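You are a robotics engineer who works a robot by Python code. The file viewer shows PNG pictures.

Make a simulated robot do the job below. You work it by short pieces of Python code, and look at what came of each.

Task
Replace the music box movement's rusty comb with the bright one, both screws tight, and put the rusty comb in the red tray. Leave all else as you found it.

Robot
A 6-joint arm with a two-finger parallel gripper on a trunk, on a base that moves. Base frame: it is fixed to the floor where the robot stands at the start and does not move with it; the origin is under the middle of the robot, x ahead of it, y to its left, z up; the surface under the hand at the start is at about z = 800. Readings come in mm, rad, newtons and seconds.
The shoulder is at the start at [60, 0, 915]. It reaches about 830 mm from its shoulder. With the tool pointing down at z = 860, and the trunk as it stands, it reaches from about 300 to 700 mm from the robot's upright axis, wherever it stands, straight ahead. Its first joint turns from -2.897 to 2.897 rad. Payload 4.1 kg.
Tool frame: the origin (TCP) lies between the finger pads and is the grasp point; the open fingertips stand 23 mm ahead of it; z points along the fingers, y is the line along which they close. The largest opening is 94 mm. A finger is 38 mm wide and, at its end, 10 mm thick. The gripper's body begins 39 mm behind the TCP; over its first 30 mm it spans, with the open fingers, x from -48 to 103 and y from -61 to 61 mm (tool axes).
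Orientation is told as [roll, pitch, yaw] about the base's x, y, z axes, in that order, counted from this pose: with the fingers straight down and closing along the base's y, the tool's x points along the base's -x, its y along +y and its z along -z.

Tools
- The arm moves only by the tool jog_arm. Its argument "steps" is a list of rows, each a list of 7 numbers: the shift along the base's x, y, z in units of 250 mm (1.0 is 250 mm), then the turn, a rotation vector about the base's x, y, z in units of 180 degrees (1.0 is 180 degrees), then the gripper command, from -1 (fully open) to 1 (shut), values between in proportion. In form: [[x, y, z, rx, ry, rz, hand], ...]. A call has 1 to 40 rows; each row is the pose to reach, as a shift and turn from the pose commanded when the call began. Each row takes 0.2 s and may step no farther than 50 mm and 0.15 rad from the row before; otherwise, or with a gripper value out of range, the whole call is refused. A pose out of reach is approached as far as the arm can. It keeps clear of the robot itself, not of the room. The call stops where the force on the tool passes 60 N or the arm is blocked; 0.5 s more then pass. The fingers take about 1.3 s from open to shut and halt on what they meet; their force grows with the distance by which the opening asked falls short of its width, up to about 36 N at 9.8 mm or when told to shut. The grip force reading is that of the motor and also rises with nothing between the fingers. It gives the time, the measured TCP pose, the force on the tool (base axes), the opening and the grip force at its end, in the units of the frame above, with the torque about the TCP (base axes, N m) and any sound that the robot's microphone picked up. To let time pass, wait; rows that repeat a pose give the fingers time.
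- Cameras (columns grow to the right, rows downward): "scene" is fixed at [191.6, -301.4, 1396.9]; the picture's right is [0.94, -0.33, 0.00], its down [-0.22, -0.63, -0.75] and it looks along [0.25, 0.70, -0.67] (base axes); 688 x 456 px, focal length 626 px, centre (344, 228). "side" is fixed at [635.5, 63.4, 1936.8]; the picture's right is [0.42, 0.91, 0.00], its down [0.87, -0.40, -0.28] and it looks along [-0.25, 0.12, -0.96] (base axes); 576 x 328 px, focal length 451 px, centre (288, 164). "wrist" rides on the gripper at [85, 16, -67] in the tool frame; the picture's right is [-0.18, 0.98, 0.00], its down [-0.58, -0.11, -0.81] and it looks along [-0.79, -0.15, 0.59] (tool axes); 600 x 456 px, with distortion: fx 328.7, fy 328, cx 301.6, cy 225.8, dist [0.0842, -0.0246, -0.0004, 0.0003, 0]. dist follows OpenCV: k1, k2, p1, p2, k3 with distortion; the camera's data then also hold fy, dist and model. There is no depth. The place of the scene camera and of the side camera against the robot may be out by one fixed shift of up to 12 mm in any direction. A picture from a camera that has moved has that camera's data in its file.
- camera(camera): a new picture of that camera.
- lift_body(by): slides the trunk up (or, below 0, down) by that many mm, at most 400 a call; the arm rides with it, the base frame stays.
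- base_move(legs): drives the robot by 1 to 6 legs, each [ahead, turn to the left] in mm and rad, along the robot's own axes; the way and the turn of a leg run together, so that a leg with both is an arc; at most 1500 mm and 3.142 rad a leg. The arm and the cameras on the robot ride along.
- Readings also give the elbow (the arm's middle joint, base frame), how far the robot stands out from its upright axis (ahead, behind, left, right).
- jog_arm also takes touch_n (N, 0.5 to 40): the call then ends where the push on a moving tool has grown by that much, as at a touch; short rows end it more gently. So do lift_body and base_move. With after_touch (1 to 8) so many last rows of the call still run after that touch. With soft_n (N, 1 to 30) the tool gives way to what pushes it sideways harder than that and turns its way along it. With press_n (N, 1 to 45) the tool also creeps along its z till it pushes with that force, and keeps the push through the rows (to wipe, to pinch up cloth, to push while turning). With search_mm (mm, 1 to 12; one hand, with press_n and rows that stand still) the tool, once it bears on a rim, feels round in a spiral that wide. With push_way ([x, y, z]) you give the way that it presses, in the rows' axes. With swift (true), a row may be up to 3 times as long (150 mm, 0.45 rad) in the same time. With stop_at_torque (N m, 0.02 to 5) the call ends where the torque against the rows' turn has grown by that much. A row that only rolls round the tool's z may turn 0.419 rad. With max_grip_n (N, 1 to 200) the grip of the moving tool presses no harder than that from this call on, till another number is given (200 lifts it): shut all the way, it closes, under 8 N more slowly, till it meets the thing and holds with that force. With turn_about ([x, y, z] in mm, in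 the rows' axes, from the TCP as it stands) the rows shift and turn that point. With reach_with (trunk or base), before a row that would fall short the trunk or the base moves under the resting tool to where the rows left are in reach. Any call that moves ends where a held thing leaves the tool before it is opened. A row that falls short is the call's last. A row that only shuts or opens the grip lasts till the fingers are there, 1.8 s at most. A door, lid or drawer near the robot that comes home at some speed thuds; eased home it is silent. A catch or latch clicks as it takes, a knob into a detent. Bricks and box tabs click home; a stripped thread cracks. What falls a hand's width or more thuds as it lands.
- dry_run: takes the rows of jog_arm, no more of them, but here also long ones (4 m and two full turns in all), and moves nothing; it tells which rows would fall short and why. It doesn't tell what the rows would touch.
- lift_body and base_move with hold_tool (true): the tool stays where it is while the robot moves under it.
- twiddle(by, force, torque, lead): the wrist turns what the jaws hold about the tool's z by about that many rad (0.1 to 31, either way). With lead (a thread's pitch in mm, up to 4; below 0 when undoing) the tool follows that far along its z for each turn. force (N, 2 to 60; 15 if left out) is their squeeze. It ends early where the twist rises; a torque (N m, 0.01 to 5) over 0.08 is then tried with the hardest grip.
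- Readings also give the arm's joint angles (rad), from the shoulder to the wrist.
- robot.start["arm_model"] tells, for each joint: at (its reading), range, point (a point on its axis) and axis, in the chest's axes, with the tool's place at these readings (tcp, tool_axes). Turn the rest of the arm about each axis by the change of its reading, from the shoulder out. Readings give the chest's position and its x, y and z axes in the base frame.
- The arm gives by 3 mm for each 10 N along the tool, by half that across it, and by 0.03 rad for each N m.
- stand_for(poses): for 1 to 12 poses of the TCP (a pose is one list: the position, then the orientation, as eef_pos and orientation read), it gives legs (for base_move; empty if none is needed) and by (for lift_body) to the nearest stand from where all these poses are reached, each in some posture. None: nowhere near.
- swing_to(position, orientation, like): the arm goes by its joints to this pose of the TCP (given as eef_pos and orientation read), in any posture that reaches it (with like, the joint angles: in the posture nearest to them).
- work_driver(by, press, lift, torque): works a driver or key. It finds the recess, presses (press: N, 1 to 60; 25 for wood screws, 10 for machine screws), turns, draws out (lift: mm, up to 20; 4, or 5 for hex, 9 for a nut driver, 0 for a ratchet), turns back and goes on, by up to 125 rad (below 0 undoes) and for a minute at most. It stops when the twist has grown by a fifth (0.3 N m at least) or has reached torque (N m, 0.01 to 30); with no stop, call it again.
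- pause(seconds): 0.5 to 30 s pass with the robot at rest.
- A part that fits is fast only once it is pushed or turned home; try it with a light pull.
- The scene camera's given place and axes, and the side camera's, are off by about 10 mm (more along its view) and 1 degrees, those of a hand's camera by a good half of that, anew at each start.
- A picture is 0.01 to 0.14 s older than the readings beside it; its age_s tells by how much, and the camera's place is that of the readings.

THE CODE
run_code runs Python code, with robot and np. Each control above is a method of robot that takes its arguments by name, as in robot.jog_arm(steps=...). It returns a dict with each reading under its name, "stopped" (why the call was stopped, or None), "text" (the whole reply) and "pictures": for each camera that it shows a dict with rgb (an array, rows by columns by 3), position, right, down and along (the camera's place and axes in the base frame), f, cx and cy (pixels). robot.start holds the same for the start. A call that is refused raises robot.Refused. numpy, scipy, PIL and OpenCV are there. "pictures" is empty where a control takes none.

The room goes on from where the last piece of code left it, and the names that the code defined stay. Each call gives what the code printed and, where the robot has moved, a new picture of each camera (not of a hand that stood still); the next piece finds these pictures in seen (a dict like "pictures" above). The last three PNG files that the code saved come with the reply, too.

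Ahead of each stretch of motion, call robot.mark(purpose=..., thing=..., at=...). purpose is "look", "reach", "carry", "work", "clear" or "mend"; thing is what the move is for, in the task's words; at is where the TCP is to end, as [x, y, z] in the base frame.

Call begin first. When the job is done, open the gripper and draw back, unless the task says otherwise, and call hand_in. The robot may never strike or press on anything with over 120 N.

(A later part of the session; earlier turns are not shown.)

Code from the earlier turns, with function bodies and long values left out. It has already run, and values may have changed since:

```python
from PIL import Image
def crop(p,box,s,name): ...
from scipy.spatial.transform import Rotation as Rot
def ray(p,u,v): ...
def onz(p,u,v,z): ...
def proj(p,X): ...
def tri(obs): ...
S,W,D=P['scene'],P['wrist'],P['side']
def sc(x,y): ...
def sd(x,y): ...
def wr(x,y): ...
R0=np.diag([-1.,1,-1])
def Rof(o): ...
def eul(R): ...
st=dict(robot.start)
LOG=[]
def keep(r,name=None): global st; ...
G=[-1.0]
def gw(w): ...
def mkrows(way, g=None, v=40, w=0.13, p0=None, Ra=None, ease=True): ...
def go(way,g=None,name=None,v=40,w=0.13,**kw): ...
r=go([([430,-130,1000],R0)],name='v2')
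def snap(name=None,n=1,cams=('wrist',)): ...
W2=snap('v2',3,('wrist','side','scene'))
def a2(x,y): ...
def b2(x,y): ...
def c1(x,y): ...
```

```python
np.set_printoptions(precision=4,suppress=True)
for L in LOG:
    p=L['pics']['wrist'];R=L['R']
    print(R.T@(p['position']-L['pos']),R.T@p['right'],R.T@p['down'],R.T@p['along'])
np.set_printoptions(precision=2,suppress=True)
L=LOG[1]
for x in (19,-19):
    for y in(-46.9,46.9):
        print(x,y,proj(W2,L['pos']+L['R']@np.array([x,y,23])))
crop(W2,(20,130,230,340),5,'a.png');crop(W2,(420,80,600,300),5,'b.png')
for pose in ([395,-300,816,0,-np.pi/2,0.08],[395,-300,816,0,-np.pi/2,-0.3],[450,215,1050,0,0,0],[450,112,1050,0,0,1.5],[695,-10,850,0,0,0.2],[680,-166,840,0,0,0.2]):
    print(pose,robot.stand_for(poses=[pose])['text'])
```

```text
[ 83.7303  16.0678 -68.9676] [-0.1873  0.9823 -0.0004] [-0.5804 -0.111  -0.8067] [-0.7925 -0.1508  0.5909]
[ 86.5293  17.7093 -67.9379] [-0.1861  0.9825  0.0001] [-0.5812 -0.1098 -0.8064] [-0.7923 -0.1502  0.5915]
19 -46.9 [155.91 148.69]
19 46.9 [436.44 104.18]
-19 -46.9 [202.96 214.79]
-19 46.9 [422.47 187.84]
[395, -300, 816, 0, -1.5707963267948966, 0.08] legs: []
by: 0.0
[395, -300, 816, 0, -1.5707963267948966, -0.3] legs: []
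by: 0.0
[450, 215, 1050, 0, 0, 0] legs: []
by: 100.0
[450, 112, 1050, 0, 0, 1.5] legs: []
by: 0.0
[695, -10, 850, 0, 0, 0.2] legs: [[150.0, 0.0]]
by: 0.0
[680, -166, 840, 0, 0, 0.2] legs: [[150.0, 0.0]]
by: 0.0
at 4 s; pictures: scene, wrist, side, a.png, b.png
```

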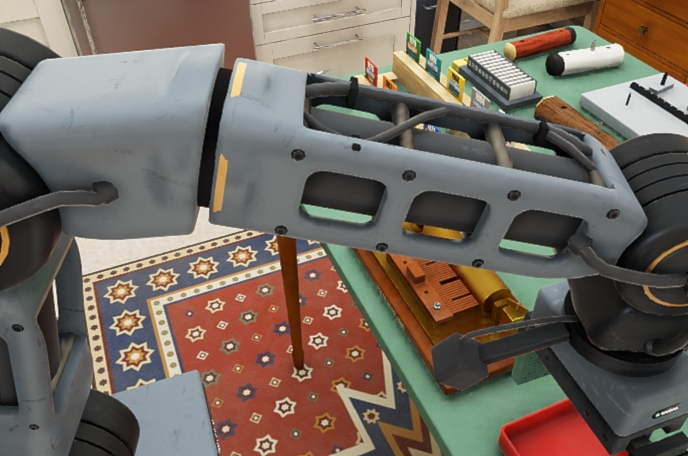

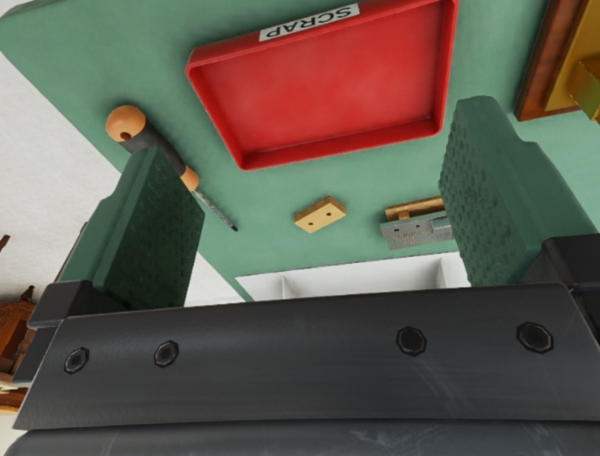

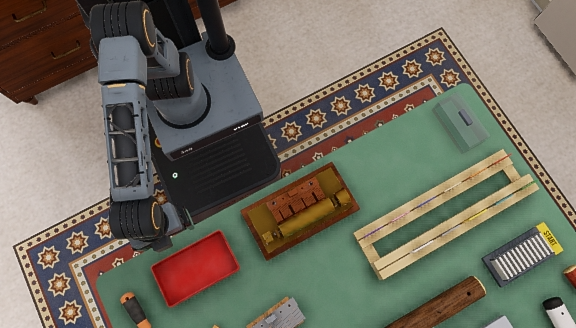

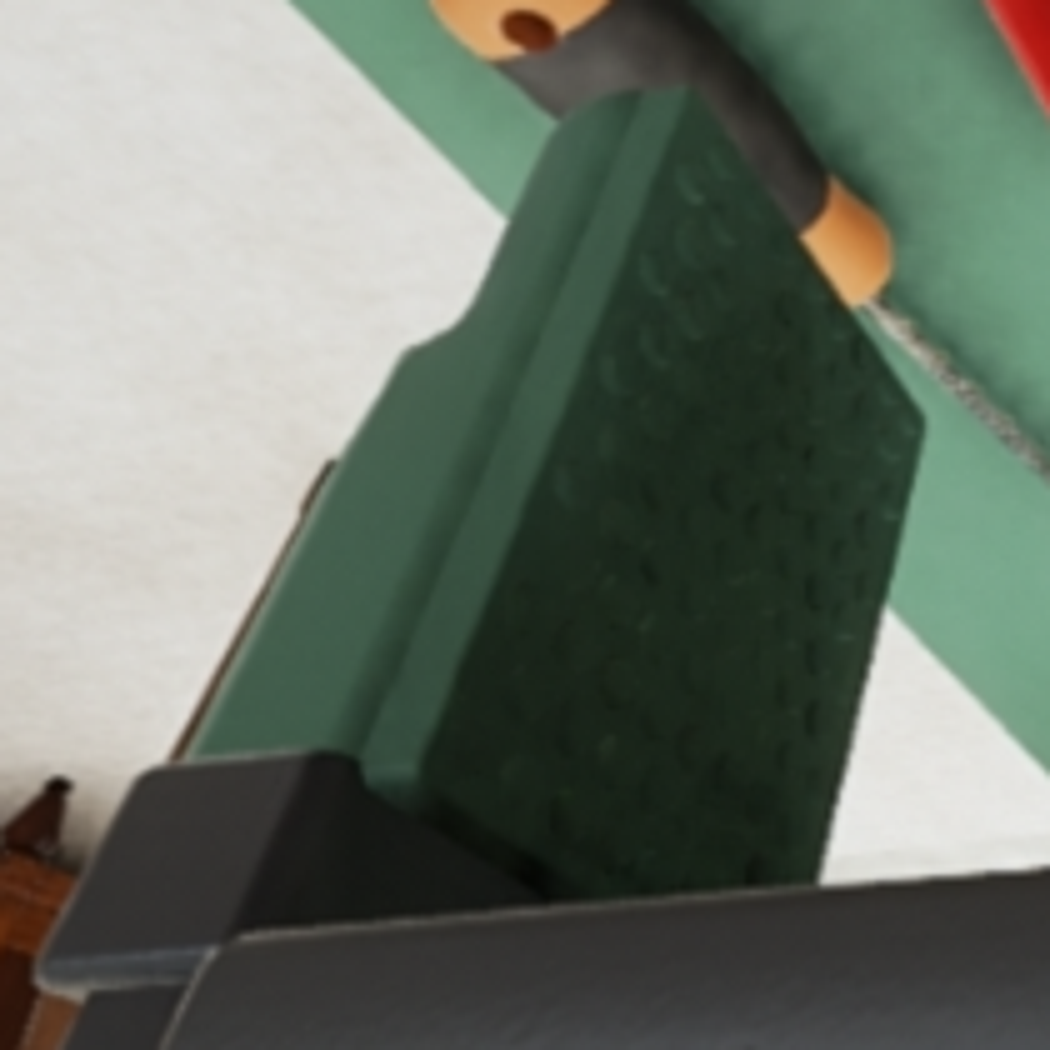

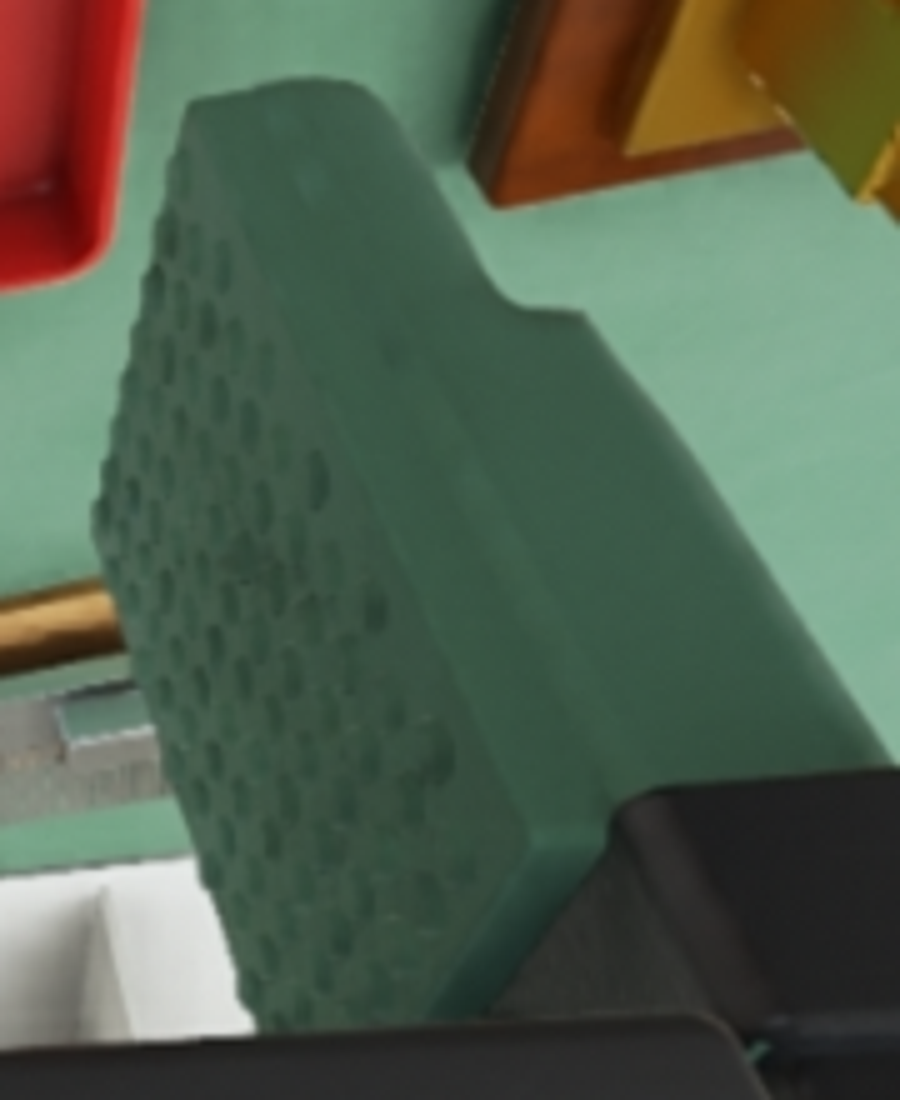

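```python
from scipy.optimize import least_squares
AM=robot.start['arm_model']
def fk(q,cp=None,ca=None,pts=False):
    cp=np.array(st['chest position'] if cp is None else cp);ca=np.array(st['chest axes'] if ca is None else ca).T
    R=np.eye(3);t=np.zeros(3);PP=[]
    for i in range(7):
        a=np.array(AM['axis'][i]);p=np.array(AM['point'][i]);PP.append(cp+ca@(R@p+t))
        if not a.any():continue
        Ri=Rot.from_rotvec(a/np.linalg.norm(a)*(q[i]-AM['at'][i])).as_matrix()
        t=t+R@(p-Ri@p);R=R@Ri
    X=cp+ca@(R@np.array(AM['tcp'])+t);RR=ca@R@np.array(AM['tool_axes']).T
    return (X,RR,PP) if pts else (X,RR)
print(fk(robot.start['joint angles'])[0],fk([-0.079,-0.051,0,1.854,0,1.346,0.079])[0],fk(st['joint angles'])[0],st['joint angles'])
RG=np.array(AM['range']);IDX=[0,1,3,4,5,6]
def ik(p,R,q0,cp):
    def f(x):
        q=np.zeros(7);q[IDX]=x;X,RR=fk(q,cp)
        return np.r_[X-p,300*Rot.from_matrix(RR@R.T).as_rotvec()]
    s=least_squares(f,np.array(q0)[IDX]);q=np.zeros(7);q[IDX]=s.x
    return q,np.linalg.norm(s.fun),min((q-RG[:,0])[IDX].min(),(RG[:,1]-q)[IDX].min())
for dx,dz in[(0,120),(60,120),(70,170),(100,170)]:
    cp=np.array([-7.8+dx,0.2,916.3+dz]);print('---',dx,dz)
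    q=np.array(st['joint angles'])
    for pose in ([450,215,1060,0,0,0],[452,112,1080,0,0,0],[452,112,870,0,0,0],[692,-10,900,0,0,0.2],[680,-166,840,0,0,0.2],[430,-300,830,0,0,0.08],[410,-300,850,0,-0.5,0.08],[395,-300,840,0,-1.,0.08],[395,-300,816,0,-np.pi/2,0.08],[340,-304,816,0,-np.pi/2,0.08],[400,-300,900,0,-1.4,0.08]):
        q,e,m=ik(np.array(pose[:3]),Rof(pose[3:]),q,cp);print(np.array(pose),q,round(e,1),round(m,2))
```

```text
[ 401.77  167.9  1028.02] [ 413.14   28.12 1009.27] [ 435.76 -131.03  996.86] [0.335, 0.091, 0.0, 1.731, 0.0, 1.325, -0.335]
--- 0 120
[ 450  215 1060    0    0    0] [-0.5   0.27  0.    1.67  0.    1.2   0.5 ] 0.0 0.81
[ 452  112 1080    0    0    0] [-0.28  0.14  0.    1.78  0.    1.22  0.28] 0.0 0.78
[452 112 870   0   0   0] [-0.28  0.48  0.    2.01  0.    0.64  0.28] 0.0 0.55
[692.  -10.  900.    0.    0.    0.2] [ 0.02  1.14  0.    0.7   0.    1.3  -0.22] 0.0 0.67
[ 680.  -166.   840.     0.     0.     0.2] [ 0.26  1.3   0.    0.58  0.    1.27 -0.46] 0.0 0.54
[ 430.   -300.    830.      0.      0.      0.08] [ 0.68  0.73  0.    1.72 -0.    0.69 -0.76] 0.0 0.84
[ 410.   -300.    850.      0.     -0.5     0.08] [ 0.86  0.58  0.    2.02  1.08  0.45 -1.9 ] 0.0 0.55
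[ 395.   -300.    840.      0.     -1.      0.08] [ 1.03  0.71  0.    2.14  1.83  0.89 -2.8 ] 0.0 0.2
[ 395.   -300.    816.      0.     -1.57    0.08] [ 1.1   1.08  0.    1.99  1.96  1.54 -3.08] 0.0 -0.07
[ 340.   -304.    816.      0.     -1.57    0.08] [ 1.25  1.07  0.    2.05  1.81  1.57 -3.12] 0.0 -0.12
[ 400.   -300.    900.      0.     -1.4     0.08] [ 1.08  0.72  0.    2.16  1.92  1.3  -2.89] 0.0 0.11
--- 60 120
[ 450  215 1060    0    0    0] [-0.58  0.12  0.    1.87  0.    1.15  0.58] 0.0 0.69
[ 452  112 1080    0    0    0] [-0.32 -0.04  0.    1.99  0.    1.19  0.32] 0.0 0.58
[452 112 870   0   0   0] [-0.32  0.36  0.    2.23  0.    0.55  0.32] 0.0 0.34
[692.  -10.  900.    0.    0.    0.2] [ 0.02  0.87  0.    1.22  0.    1.06 -0.22] 0.0 0.95
[ 680.  -166.   840.     0.     0.     0.2] [ 0.29  1.01  0.    1.14  0.    0.99 -0.49] 0.0 1.02
[ 430.   -300.    830.      0.      0.      0.08] [ 0.77  0.63  0.    1.92 -0.    0.59 -0.85] 0.0 0.65
[ 410.   -300.    850.      0.     -0.5     0.08] [ 0.98  0.51  0.    2.16  1.15  0.48 -2.1 ] 0.0 0.41
[ 395.   -300.    840.      0.     -1.      0.08] [ 1.18  0.68  0.    2.23  1.72  0.95 -2.87] 0.0 0.13
[ 395.   -300.    816.      0.     -1.57    0.08] [ 1.26  1.07  0.    2.06  1.8   1.57 -3.14] 0.0 -0.13
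[ 340.   -304.    816.      0.     -1.57    0.08] [ 1.43  1.07  0.    2.09  1.63  1.57 -3.16] 0.0 -0.16
[ 400.   -300.    900.      0.     -1.4     0.08] [ 1.24  0.69  0.    2.24  1.78  1.35 -2.94] 0.0 0.07
--- 70 170
[ 450  215 1060    0    0    0] [-0.59  0.15  0.    1.99  0.    1.    0.59] 0.0 0.58
[ 452  112 1080    0    0    0] [-0.33 -0.01  0.    2.11  0.    1.04  0.33] 0.0 0.45
[452 112 870   0   0   0] [-0.33  0.49  0.    2.26  0.    0.4   0.33] 0.0 0.31
[692.  -10.  900.    0.    0.    0.2] [ 0.02  0.92  0.    1.29  0.    0.94 -0.22] 0.0 1.07
[ 680.  -166.   840.     0.     0.     0.2] [ 0.29  1.07  0.    1.18  0.    0.89 -0.49] 0.0 0.99
[ 430.   -300.    830.      0.      0.      0.08] [ 0.78  0.75  0.    1.92 -0.    0.48 -0.86] 0.0 0.65
[ 410.   -300.    850.      0.     -0.5     0.08] [ 1.    0.65  0.    2.15  1.39  0.45 -2.39] 0.0 0.41
[ 395.   -300.    840.      0.     -1.      0.08] [ 1.21  0.84  0.    2.18  1.77  0.97 -3.  ] 0.0 0.0
[ 395.   -300.    816.      0.     -1.57    0.08] [ 1.29  1.23  0.    1.96  1.77  1.58 -3.19] 0.0 -0.19
[ 340.   -304.    816.      0.     -1.57    0.08] [ 1.46  1.23  0.    1.98  1.6   1.57 -3.21] 0.0 -0.21
[ 400.   -300.    900.      0.     -1.4     0.08] [ 1.27  0.86  0.    2.19  1.77  1.38 -3.04] 0.0 -0.04
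--- 100 170
[ 450  215 1060    0    0    0] [-0.64  0.08  0.    2.08  0.    0.98  0.64] 0.0 0.49
[ 452  112 1080    0    0    0] [-0.36 -0.1   0.    2.21  0.    1.03  0.36] 0.0 0.36
[452 112 870   0   0   0] [-0.36  0.44  0.    2.36  0.    0.34  0.36] 0.0 0.21
[692.  -10.  900.    0.    0.    0.2] [ 0.02  0.83  0.    1.46  0.    0.86 -0.22] 0.0 1.11
[ 680.  -166.   840.     0.     0.     0.2] [ 0.31  0.99  0.    1.36  0.    0.8  -0.51] 0.0 1.07
[ 430.   -300.    830.      0.      0.      0.08] [ 0.84  0.71  0.    2.   -0.    0.43 -0.92] 0.0 0.56
[ 410.   -300.    850.      0.     -0.5     0.08] [ 1.07  0.63  0.    2.21  1.39  0.46 -2.48] 0.0 0.36
[ 395.   -300.    840.      0.     -1.      0.08] [ 1.3   0.83  0.    2.21  1.7   0.98 -3.03] 0.0 -0.03
[ 395.   -300.    816.      0.     -1.57    0.08] [ 1.38  1.23  0.    1.98  1.68  1.58 -3.21] 0.0 -0.21
[ 340.   -304.    816.      0.     -1.57    0.08] [ 1.56  1.23  0.    1.98  1.5   1.57 -3.21] 0.0 -0.21
[ 400.   -300.    900.      0.     -1.4     0.08] [ 1.36  0.85  0.    2.21  1.69  1.39 -3.06] 0.0 -0.06
at 4 s; pictures: none, as the robot has not moved
```

```python
def dry(poses):
    p0=np.array(st['eef_pos']);Ra=Rof(st['orientation'])
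    rows=[[*map(float,(np.array(p)-p0)/250),*map(float,Rot.from_matrix(R@Ra.T).as_rotvec()/np.pi),G[0]] for p,R in poses]
    return robot.dry_run(steps=rows)['text']
def Rz(a):return Rot.from_rotvec([0,0,a]).as_matrix()
def Rlevel(yaw,dip=0):
    # tool z level along yaw, dipping by dip, camera up
    z=np.array([np.cos(yaw)*np.cos(dip),np.sin(yaw)*np.cos(dip),-np.sin(dip)]);y=np.array([np.sin(yaw),-np.cos(yaw),0]);return np.stack([np.cross(y,z),y,z],1)
for p in ([390,215,1050],[390,215,1080],[392,112,1080],[632,-10,900],[620,-166,840],[392,112,870]):
    print(p,dry([(p,R0)]),ik(np.array(p),R0,st['joint angles'],None))
print(Rlevel(0.08))
for dz in (0,60):
  for p in ([395,-300,816],[335,-304,816]):
    q,e,m=ik(np.array(p),Rlevel(0.08),[1.2,1,0,2,1.8,1.5,0],np.array([52.2,0.2,916.3+dz]));print(q,e,m)
print(robot.stand_for(poses=[[335,-300,816,*eul(Rlevel(0.08,0.02))],[275,-304,816,*eul(Rlevel(0.08,0.02))]])['text'])
```

```text
[390, 215, 1050] every row is in reach (array([-0.58,  0.06,  0.  ,  1.61,  0.  ,  1.47,  0.58]), np.float64(2.3481210570817776e-13), np.float64(0.5349521731393434))
[390, 215, 1080] every row is in reach (array([-0.58,  0.07,  0.  ,  1.51,  0.  ,  1.56,  0.58]), np.float64(1.2362758311730274e-13), np.float64(0.44537803801165476))
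[392, 112, 1080] every row is in reach (array([-0.32, -0.07,  0.  ,  1.67,  0.  ,  1.55,  0.32]), np.float64(4.9245178552848965e-14), np.float64(0.4601721376811796))
[632, -10, 900] every row is in reach (array([ 0.02,  0.74,  0.  ,  1.07,  0.  ,  1.33, -0.02]), np.float64(1.6895479540991485e-13), np.float64(0.6741245670181744))
[620, -166, 840] every row is in reach (array([ 0.29,  0.84,  0.  ,  1.08,  0.  ,  1.22, -0.29]), np.float64(1.7574326468354092e-13), np.float64(0.7829217676170468))
[392, 112, 870] every row is in reach (array([-0.32,  0.08,  0.  ,  2.14,  0.  ,  0.92,  0.32]), np.float64(1.3670240288106983e-13), np.float64(0.42347061657561014))
[[ 0.    0.08  1.  ]
 [ 0.   -1.    0.08]
 [ 1.    0.   -0.  ]]
[1.26 0.67 0.   2.26 1.79 1.52 0.21] 2.139553478835306e-13 0.3087884207250995
[1.45 0.66 0.   2.29 1.61 1.56 0.19] 2.9856940295935493e-13 0.2781879767805706
[1.26 0.87 0.   2.18 1.8  1.55 0.09] 1.5186802722374023e-13 0.3885159924667341
[1.45 0.87 0.   2.21 1.61 1.57 0.07] 2.194649450523898e-13 0.3590473018575344
legs: []
by: 0.0
at 4 s; pictures: scene, wrist, side
```

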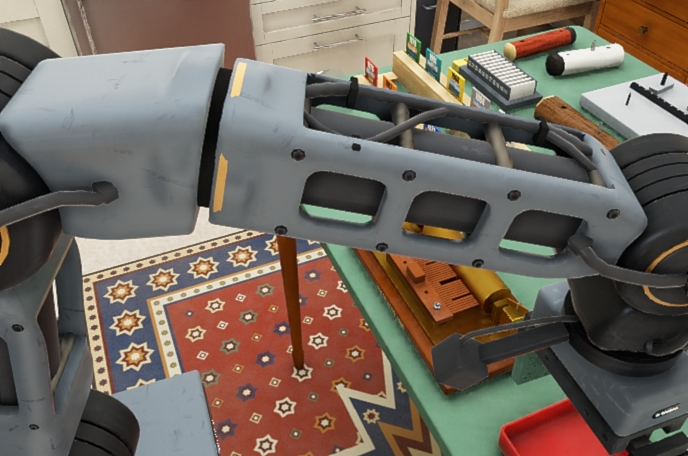

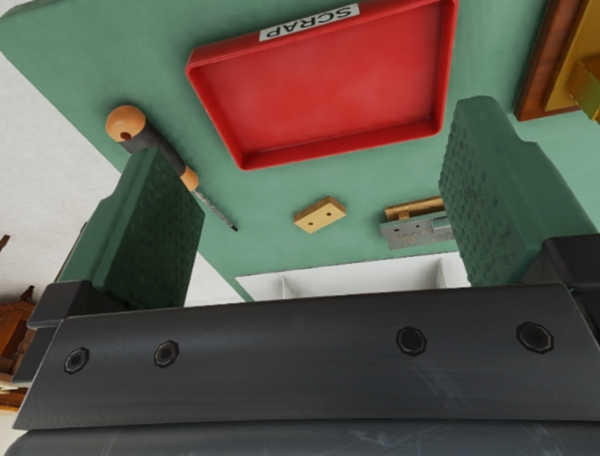

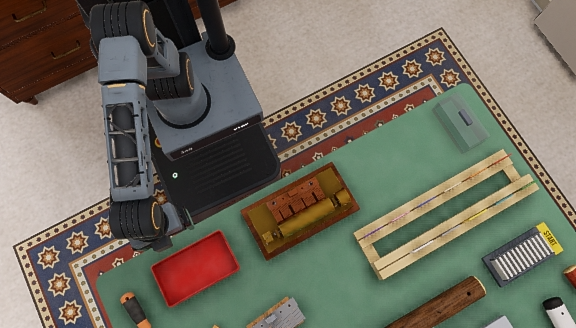

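```python
HIST=[]
CMD={'p':np.array([427.8,-130.0,1001.0]),'R':Rof([0.001,0.001,-0.001])}
def keep(r,name=None):
    global st
    st=r
    X,RR=fk(r['joint angles'],r['chest position'],r['chest axes'])
    HIST.append(dict(name=name,r={k:v for k,v in r.items() if k!='pictures'},cmd=CMD['p'].copy(),cR=CMD['R'].copy(),fk=X,fR=RR))
    print(name,'t',r['time_s'],'pos',r['eef_pos'],'ori',r['orientation'],'cmd',CMD['p'],'fk',X,'F',r['ft_force'],'M',r['moment'],'w',r['grip_width'],'ff',r['finger_force'],'stop',r['stopped'])
    for l in r['text'].split('\n'):
        if not any(l.startswith(k) for k in ('time_s','eef_pos','orientation','ft_force','moment','grip_width','finger_force','elbow','joints allow','trunk','robot x','stands','chest','joint angles')):print('   ',l)
    return r
def resync():
    CMD['p']=np.array(st['eef_pos'],float);CMD['R']=Rof(st['orientation'])
def run(rows,name=None,**kw):
    r=robot.jog_arm(steps=rows,**kw);G[0]=rows[-1][6]
    CMD['p']=CMD['p']+250*np.array(rows[-1][:3]);CMD['R']=Rot.from_rotvec(np.pi*np.array(rows[-1][3:6])).as_matrix()@CMD['R']
    keep(r,name)
    if r['stopped']:resync()
    return r
def go(way,g=None,name=None,v=40,w=0.13,**kw):
    return run(mkrows(way,g,v,w,CMD['p'].copy(),CMD['R'].copy()),name,**kw)
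def snap(name=None,n=3,cams=('wrist',)):
    pics={}
    for c in cams:
        rs=[robot.camera(camera=c) for _ in range(n)]
        p=dict(rs[-1]['pictures'][c]); p['rgb']=np.mean([x['pictures'][c]['rgb'] for x in rs],0).round().astype(np.uint8); pics[c]=p
    X,RR=fk(st['joint angles'])
    LOG.append(dict(name=name,pos=np.array(st['eef_pos']),R=Rof(st['orientation']),w=st['grip_width'],pics=pics,cmd=CMD['p'].copy(),cR=CMD['R'].copy(),fk=X,fR=RR,q=st['joint angles']))
    L=LOG[-1]
    print('snap',name,len(LOG)-1,'cam in tool',L['R'].T@(pics['wrist']['position']-L['pos']) if 'wrist' in pics else '')
    return pics[cams[0]]
robot.mark(purpose='reach',thing='screwdriver',at=[535,-295,826])
r=robot.base_move(legs=[[60,0]]);CMD['p'][0]+=60;keep(r,'base');print(r['robot x, y, heading'],r['chest position'],r['chest axes'])
W3=snap('v3')
r=go([([495,-295,925],Rz(0.16)@R0)],g=gw(66),name='v4');W4=snap('v4')
crop(W3,(0,0,600,320),2.3,'a.png');crop(W4,(0,0,600,320),2.3,'b.png')
```

```text
base t 4.9 pos [488.7, -130.5, 1002.7] ori [0.0, -0.002, 0.002] cmd [ 487.8 -130.  1001. ] fk [ 497.54 -132.17  995.25] F [0.1, 0.3, -0.1] M [-0.02, 0.0, 0.02] w 93.8 ff 0.0 stop None
[58.1, -1.8, -0.003] [53.8, -1.4, 915.5] [[1.0, 0.0, 0.0075], [0.0, 1.0, 0.0], [-0.0075, 0.0, 1.0]]
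snap v3 2 cam in tool [ 84.94  16.87 -64.57]
v4 t 6.6 pos [495.1, -296.3, 925.0] ori [-0.002, -0.006, 0.158] cmd [ 495. -295.  925.] fk [ 502.66 -297.45  919.72] F [-1.5, 0.0, -0.3] M [-0.02, 0.01, -0.01] w 66.1 ff 0.0 stop None
snap v4 3 cam in tool [ 84.95  16.5  -67.04]
at 7 s; pictures: scene, wrist, side, a.png, b.png
```

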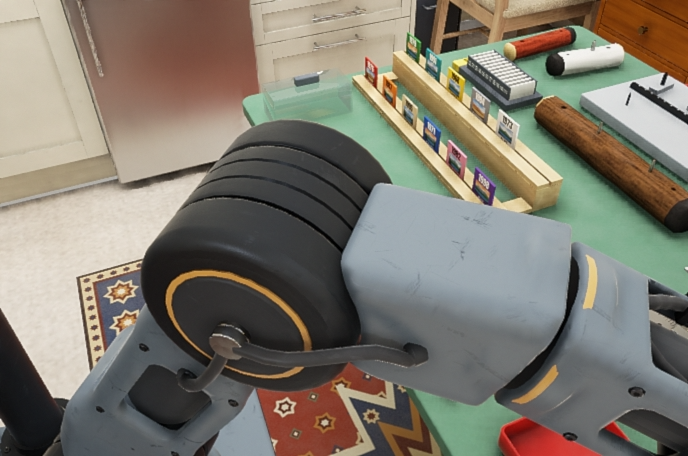

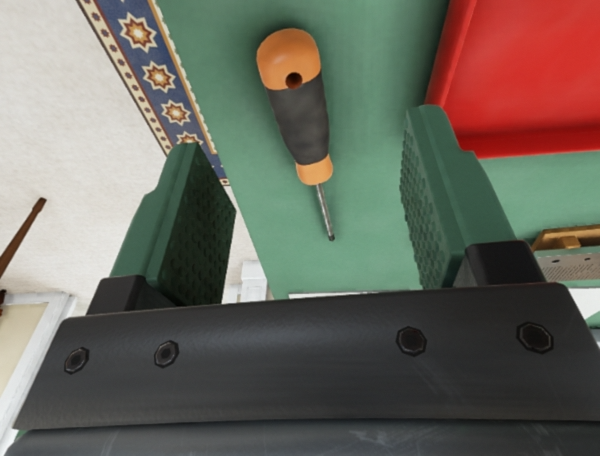

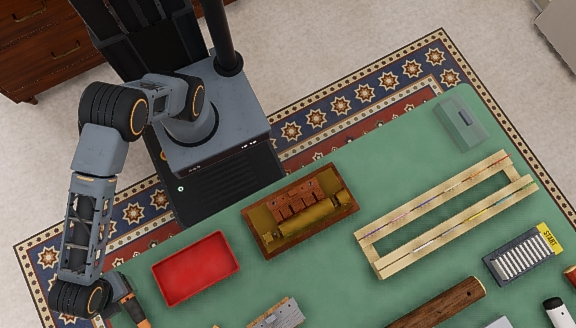

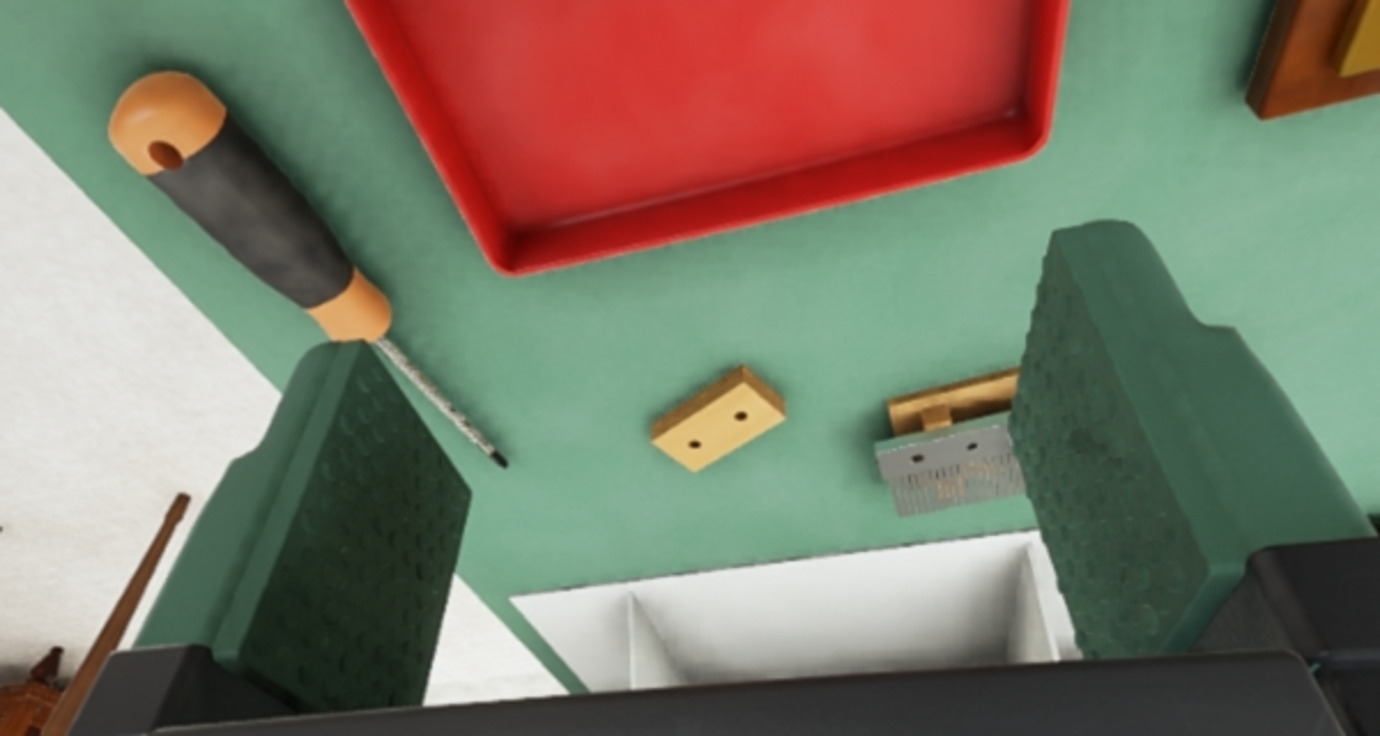

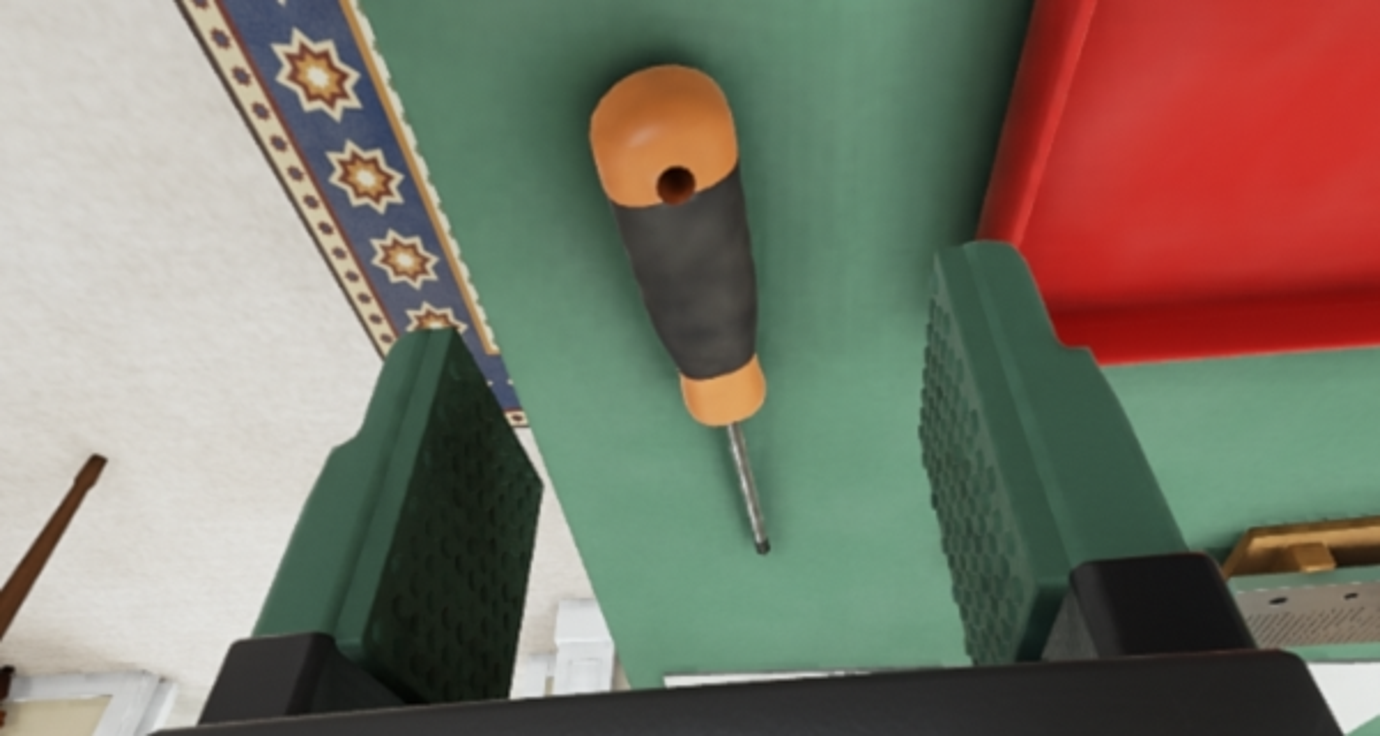

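```python
from PIL import ImageDraw
def img(i,c='wrist'):return LOG[i]['pics'][c]
def blob(p,u,v,r=4,dark=True):
    g=p['rgb'].astype(float).mean(2)
    for _ in range(4):
        yy,xx=np.mgrid[0:g.shape[0],0:g.shape[1]];d=np.hypot(xx-u,yy-v)
        bg=np.median(g[(d>r)&(d<=r+1.5)]);w=(bg-g) if dark else (g-bg);w=w*(d<=r);w=np.clip(w-0.25*w.max(),0,0.5*w.max())
        u=(w*xx).sum()/w.sum();v=(w*yy).sum()/w.sum()
    return (float(u),float(v))
def montage(items,name,h=10,s=10,cols=6):
    n=len(items);T=(2*h+1)*s;im=Image.new('RGB',(T*min(cols,n),T*((n+cols-1)//cols)))
    for k,(lab,p,u,v) in enumerate(items):
        iu,iv=int(round(u)),int(round(v))
        t=Image.fromarray(p['rgb']).crop((iu-h,iv-h,iu+h+1,iv+h+1)).resize((T,T),Image.BICUBIC);d=ImageDraw.Draw(t)
        x=(u-iu+h+.5)*s;y=(v-iv+h+.5)*s
        d.line([x-5,y,x+5,y],fill=(0,255,255));d.line([x,y-5,x,y+5],fill=(0,255,255));d.text((2,2),'%s %.1f,%.1f'%(lab,u,v),fill=(255,0,255))
        im.paste(t,(T*(k%cols),T*(k//cols)))
    im.save(name)
OBS={}
def ob(n,i,u,v,b=0):
    if b:u,v=blob(img(i),u,v,b)
    OBS[(n,i)]=(u,v)
def s23(x,y):return (x/2.3-.5,y/2.3-.5)
ob('dtip',0,*c1(338,431)[1:]);ob('dtip',1,*a2(949,922)[1:]);ob('dtip',2,*s23(507,466));ob('dtip',3,*s23(764,553))
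ob('dhole',1,*a2(503,544)[1:]);ob('dhole',2,*s23(165,156));ob('dhole',3,*s23(676,186))
ob('b1',1,*b2(352,265)[1:],3.5);ob('b2',1,*b2(244,323)[1:],3.5);ob('b1',2,*s23(741,416),3.5);ob('b2',2,*s23(695,444),3.5)
ob('nhB',1,*b2(760,360)[1:],3);ob('nhB',2,*s23(918,458),3);ob('nhB',3,*s23(1278,600),4)
ob('npB',0,*c1(1031,415)[1:],2.5);ob('npB',1,*b2(886,337)[1:],2.5);ob('npB',2,*s23(972,446),2.5);ob('npB',3,*s23(1351,595),3)
ob('bc1',1,*b2(243,384)[1:]);ob('bc1',2,*s23(694,473))
ob('mb',1,400+597/5-.5,609/5-.5);ob('mb',2,*s23(1263,121))
ob('mp',1,400+724/5-.5,556/5-.5);ob('mp',2,*s23(1342,76))
ob('wb',1,*a2(938,1109)[1:]);ob('wb',2,*s23(509,598));ob('wb',3,*s23(663,676))
ob('nc',0,*c1(1003,510)[1:]);ob('nc',1,*b2(718,484)[1:]);ob('nc',2,*s23(899,517))
FING=[(-1,1,93.8,0,157.3,146.8),(-1,-1,93.8,0,204.7,213.3),(1,1,93.8,0,457.3,99.8),(1,-1,93.8,0,438.5,186),(-1,1,66.1,3,*s23(454,327)),(-1,-1,66.1,3,*s23(544,484)),(1,1,66.1,3,*s23(936,251)),(1,-1,66.1,3,*s23(921,440))]
montage([(n+str(i),img(i),*uv) for (n,i),uv in OBS.items()]+[('f',img(f[3]),f[4],f[5]) for f in FING],'a.png')
```

```text
at 7 s; pictures: a.png
```

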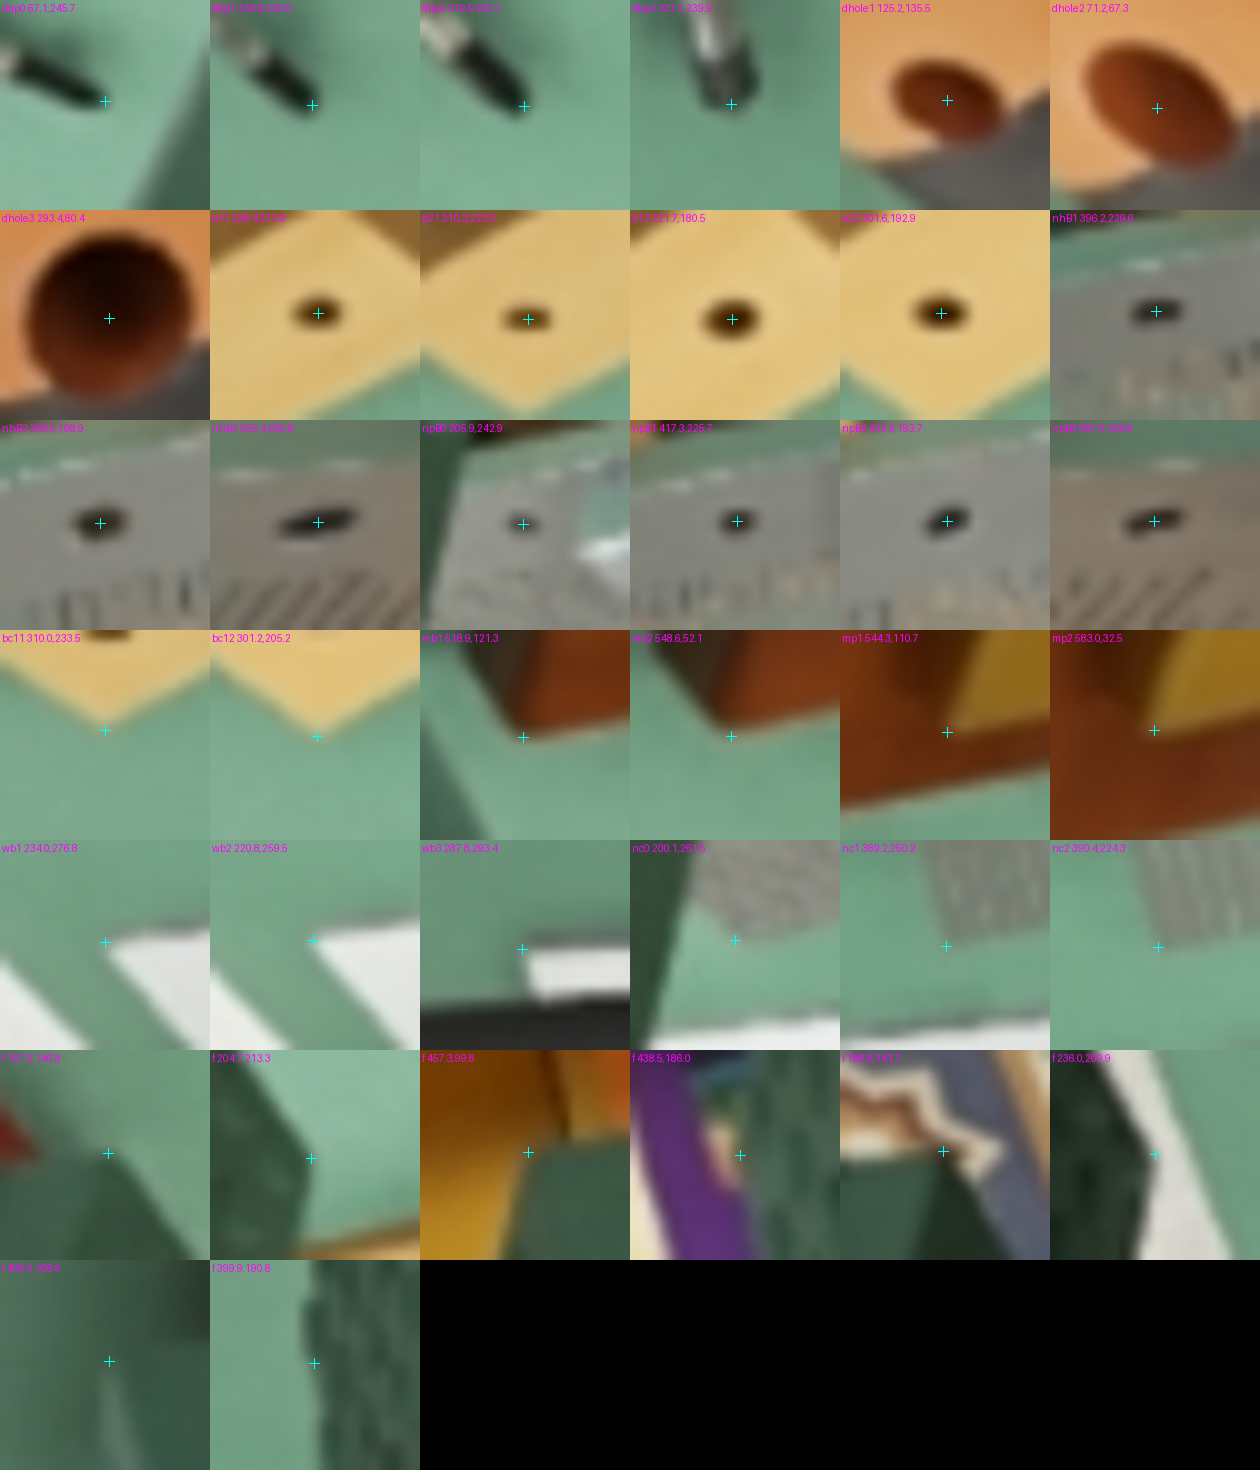

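```python
def Rcam(p):
    M=np.stack([p['right'],p['down'],p['along']],1);U,_,V=np.linalg.svd(M);return U@V
C0=np.array([85.,16.4,-67.])
RC0=Rot.from_matrix([L['R'].T@Rcam(L['pics']['wrist']) for L in LOG]).mean().as_matrix()
KK=np.array([[328.7,0,301.6],[0,328,225.8],[0,0,1]]);DD=np.array([0.0842,-0.0246,-0.0004,0.0003,0])
def pc(c):
    c=np.atleast_2d(c);x=c[:,0]/c[:,2];y=c[:,1]/c[:,2];r=x*x+y*y;k=1+DD[0]*r+DD[1]*r*r
    return np.stack([328.7*(x*k+2*DD[2]*x*y+DD[3]*(r+2*x*x))+301.6,328*(y*k+DD[2]*(r+2*y*y)+2*DD[3]*x*y)+225.8],1)
def prior(L):
    p=L['pics']['wrist'];Rc=Rcam(p)@RC0.T
    ps=[L['pos'],p['position']-Rc@C0];Rs=[L['R'],Rc]
    if 'cmd' in L and np.linalg.norm(L['cmd']-L['pos'])<4:ps.append(L['cmd'])
    return np.mean(ps,0),Rot.from_matrix(Rs).mean().as_matrix()
CAL={}
def ba(verbose=True,sp=0.6,sr=0.0015):
    names=sorted({n for n,i in OBS if sum(1 for m,j in OBS if m==n)>1});views=sorted({i for n,i in OBS if n in names})
    pr={i:prior(LOG[i]) for i in views}
    X0=[CAL['X'][n] if n in CAL.get('X',{}) else tri([(img(i),*uv) for (m,i),uv in OBS.items() if m==n])[0] for n in names]
    keys=[k for k in OBS if k[0] in names];uv=np.array([OBS[k] for k in keys]);ni=[names.index(k[0]) for k in keys];vi=[views.index(k[1]) for k in keys]
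    P0=np.array([pr[i][0] for i in views]);RR0=np.array([pr[i][1] for i in views]);F=np.array(FING)
    def un(x):
        C=C0+x[:3];RC=RC0@Rot.from_rotvec(x[3:6]/100).as_matrix();V=x[9:9+6*len(views)].reshape(-1,6)
        return C,RC,x[6:9],V,P0+V[:,:3]*sp,Rot.from_rotvec(V[:,3:]*sr).as_matrix()@RR0,x[9+6*len(views):].reshape(-1,3)
    def res(x,det=False):
        C,RC,f,V,Pp,Rr,X=un(x)
        t=np.einsum('kji,kj->ki',Rr[vi],X[ni]-Pp[vi]);e=pc((t-C)@RC)-uv
        ft=np.stack([F[:,1]*(18.5+f[0]),F[:,0]*(F[:,2]/2+0.5+f[1]),np.full(len(F),22.6+f[2])],1);ef=pc((ft-C)@RC)-F[:,4:6]
        if det:return e,ef
        ef=ef.copy();ef[(F[:,0]==1)&(F[:,1]==-1),1]*=0.25
        return np.r_[e.ravel()/0.4,ef.ravel()/0.7,x[:3]/5,x[3:6]/0.8,f/np.array([1,1,.6]),V.ravel()]
    s=least_squares(res,np.r_[np.zeros(9+6*len(views)),np.ravel(X0)],loss='soft_l1',f_scale=2)
    C,RC,f,V,Pp,Rr,X=un(s.x);cov=np.sqrt(np.diag(np.linalg.inv(s.jac.T@s.jac)))
    CAL.update(C=C,RC=RC,X=dict(zip(names,X)),V={i:(Pp[k],Rr[k]) for k,i in enumerate(views)})
    e,ef=res(s.x,True)
    print('C',C,'+-',cov[:3],'rot(crad)',s.x[3:6],'+-',cov[3:6],'f',f,'rms',e.std().round(2),ef.std().round(2))
    print('big',[(k,e[j].round(1).tolist()) for j,k in enumerate(keys) if np.abs(e[j]).max()>1])
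    if verbose:
        for k,n in enumerate(names):
            if verbose is True or n in verbose:print(n,X[k],'+-',cov[9+6*len(views)+3*k:][:3])
def pose(i):
    i=i%len(LOG);return CAL['V'][i] if i in CAL['V'] else prior(LOG[i])
def cam(i):
    p=dict(img(i));t,R=pose(i);M=R@CAL['RC'];p.update(position=t+R@CAL['C'],right=M[:,0],down=M[:,1],along=M[:,2]);return p
OBS[('dtip',0)]=(66.9,246.1);OBS[('dtip',1)]=(237.2,230.6);OBS[('dtip',2)]=(220.2,202.7);OBS[('dtip',3)]=(331.9,240.7)
FING[6]=(1,1,66.1,3,406.5,109.0)
ba()
def overlay(p,lines,box,s,name):
    im=Image.fromarray(p['rgb']).crop(box);im=im.resize((int(im.width*s),int(im.height*s)),Image.BICUBIC);d=ImageDraw.Draw(im)
    for l in lines:
        q=(np.atleast_2d(proj(p,l))+.5-np.array(box[:2]))*s
        if len(q)==1:x,y=q[0];d.line([x-5,y,x+5,y],fill=(255,0,255));d.line([x,y-5,x,y+5],fill=(255,0,255))
        else:d.line([tuple(a) for a in q],fill=(0,255,255))
    im.save(name)
crop(img(3),(230,15,370,255),5,'a.png');crop(img(2),(35,20,235,220),6,'b.png')
```

```text
C [ 82.4   14.36 -64.45] +- [0.97 0.51 1.15] rot(crad) [-0.12 -0.35 -0.36] +- [0.49 0.36 0.25] f [-0.33 -0.14 -0.03] rms 0.1 0.29
big []
b1 [ 667.29 -144.09  813.02] +- [5.39 1.22 4.92]
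b2 [ 683.78 -169.54  812.44] +- [6.05 1.51 5.23]
bc1 [ 700.69 -173.01  816.37] +- [6.83 1.63 5.52]
dhole [ 504.37 -302.79  830.49] +- [1.37 0.65 1.81]
dtip [ 693.84 -273.45  803.48] +- [2.02 0.98 2.09]
mb [564.99  35.11 815.06] +- [2.42 2.05 3.09]
mp [548.63  44.6  826.17] +- [2.18 2.04 2.84]
nc [748.37 -70.55 823.95] +- [1.88 1.38 2.16]
nhB [701.48 -63.09 823.5 ] +- [1.62 1.31 1.99]
npB [697.26 -38.29 823.63] +- [1.45 1.3  1.92]
wb [ 830.2  -327.8   799.74] +- [3.23 1.36 2.76]
at 7 s; pictures: a.png, b.png
```

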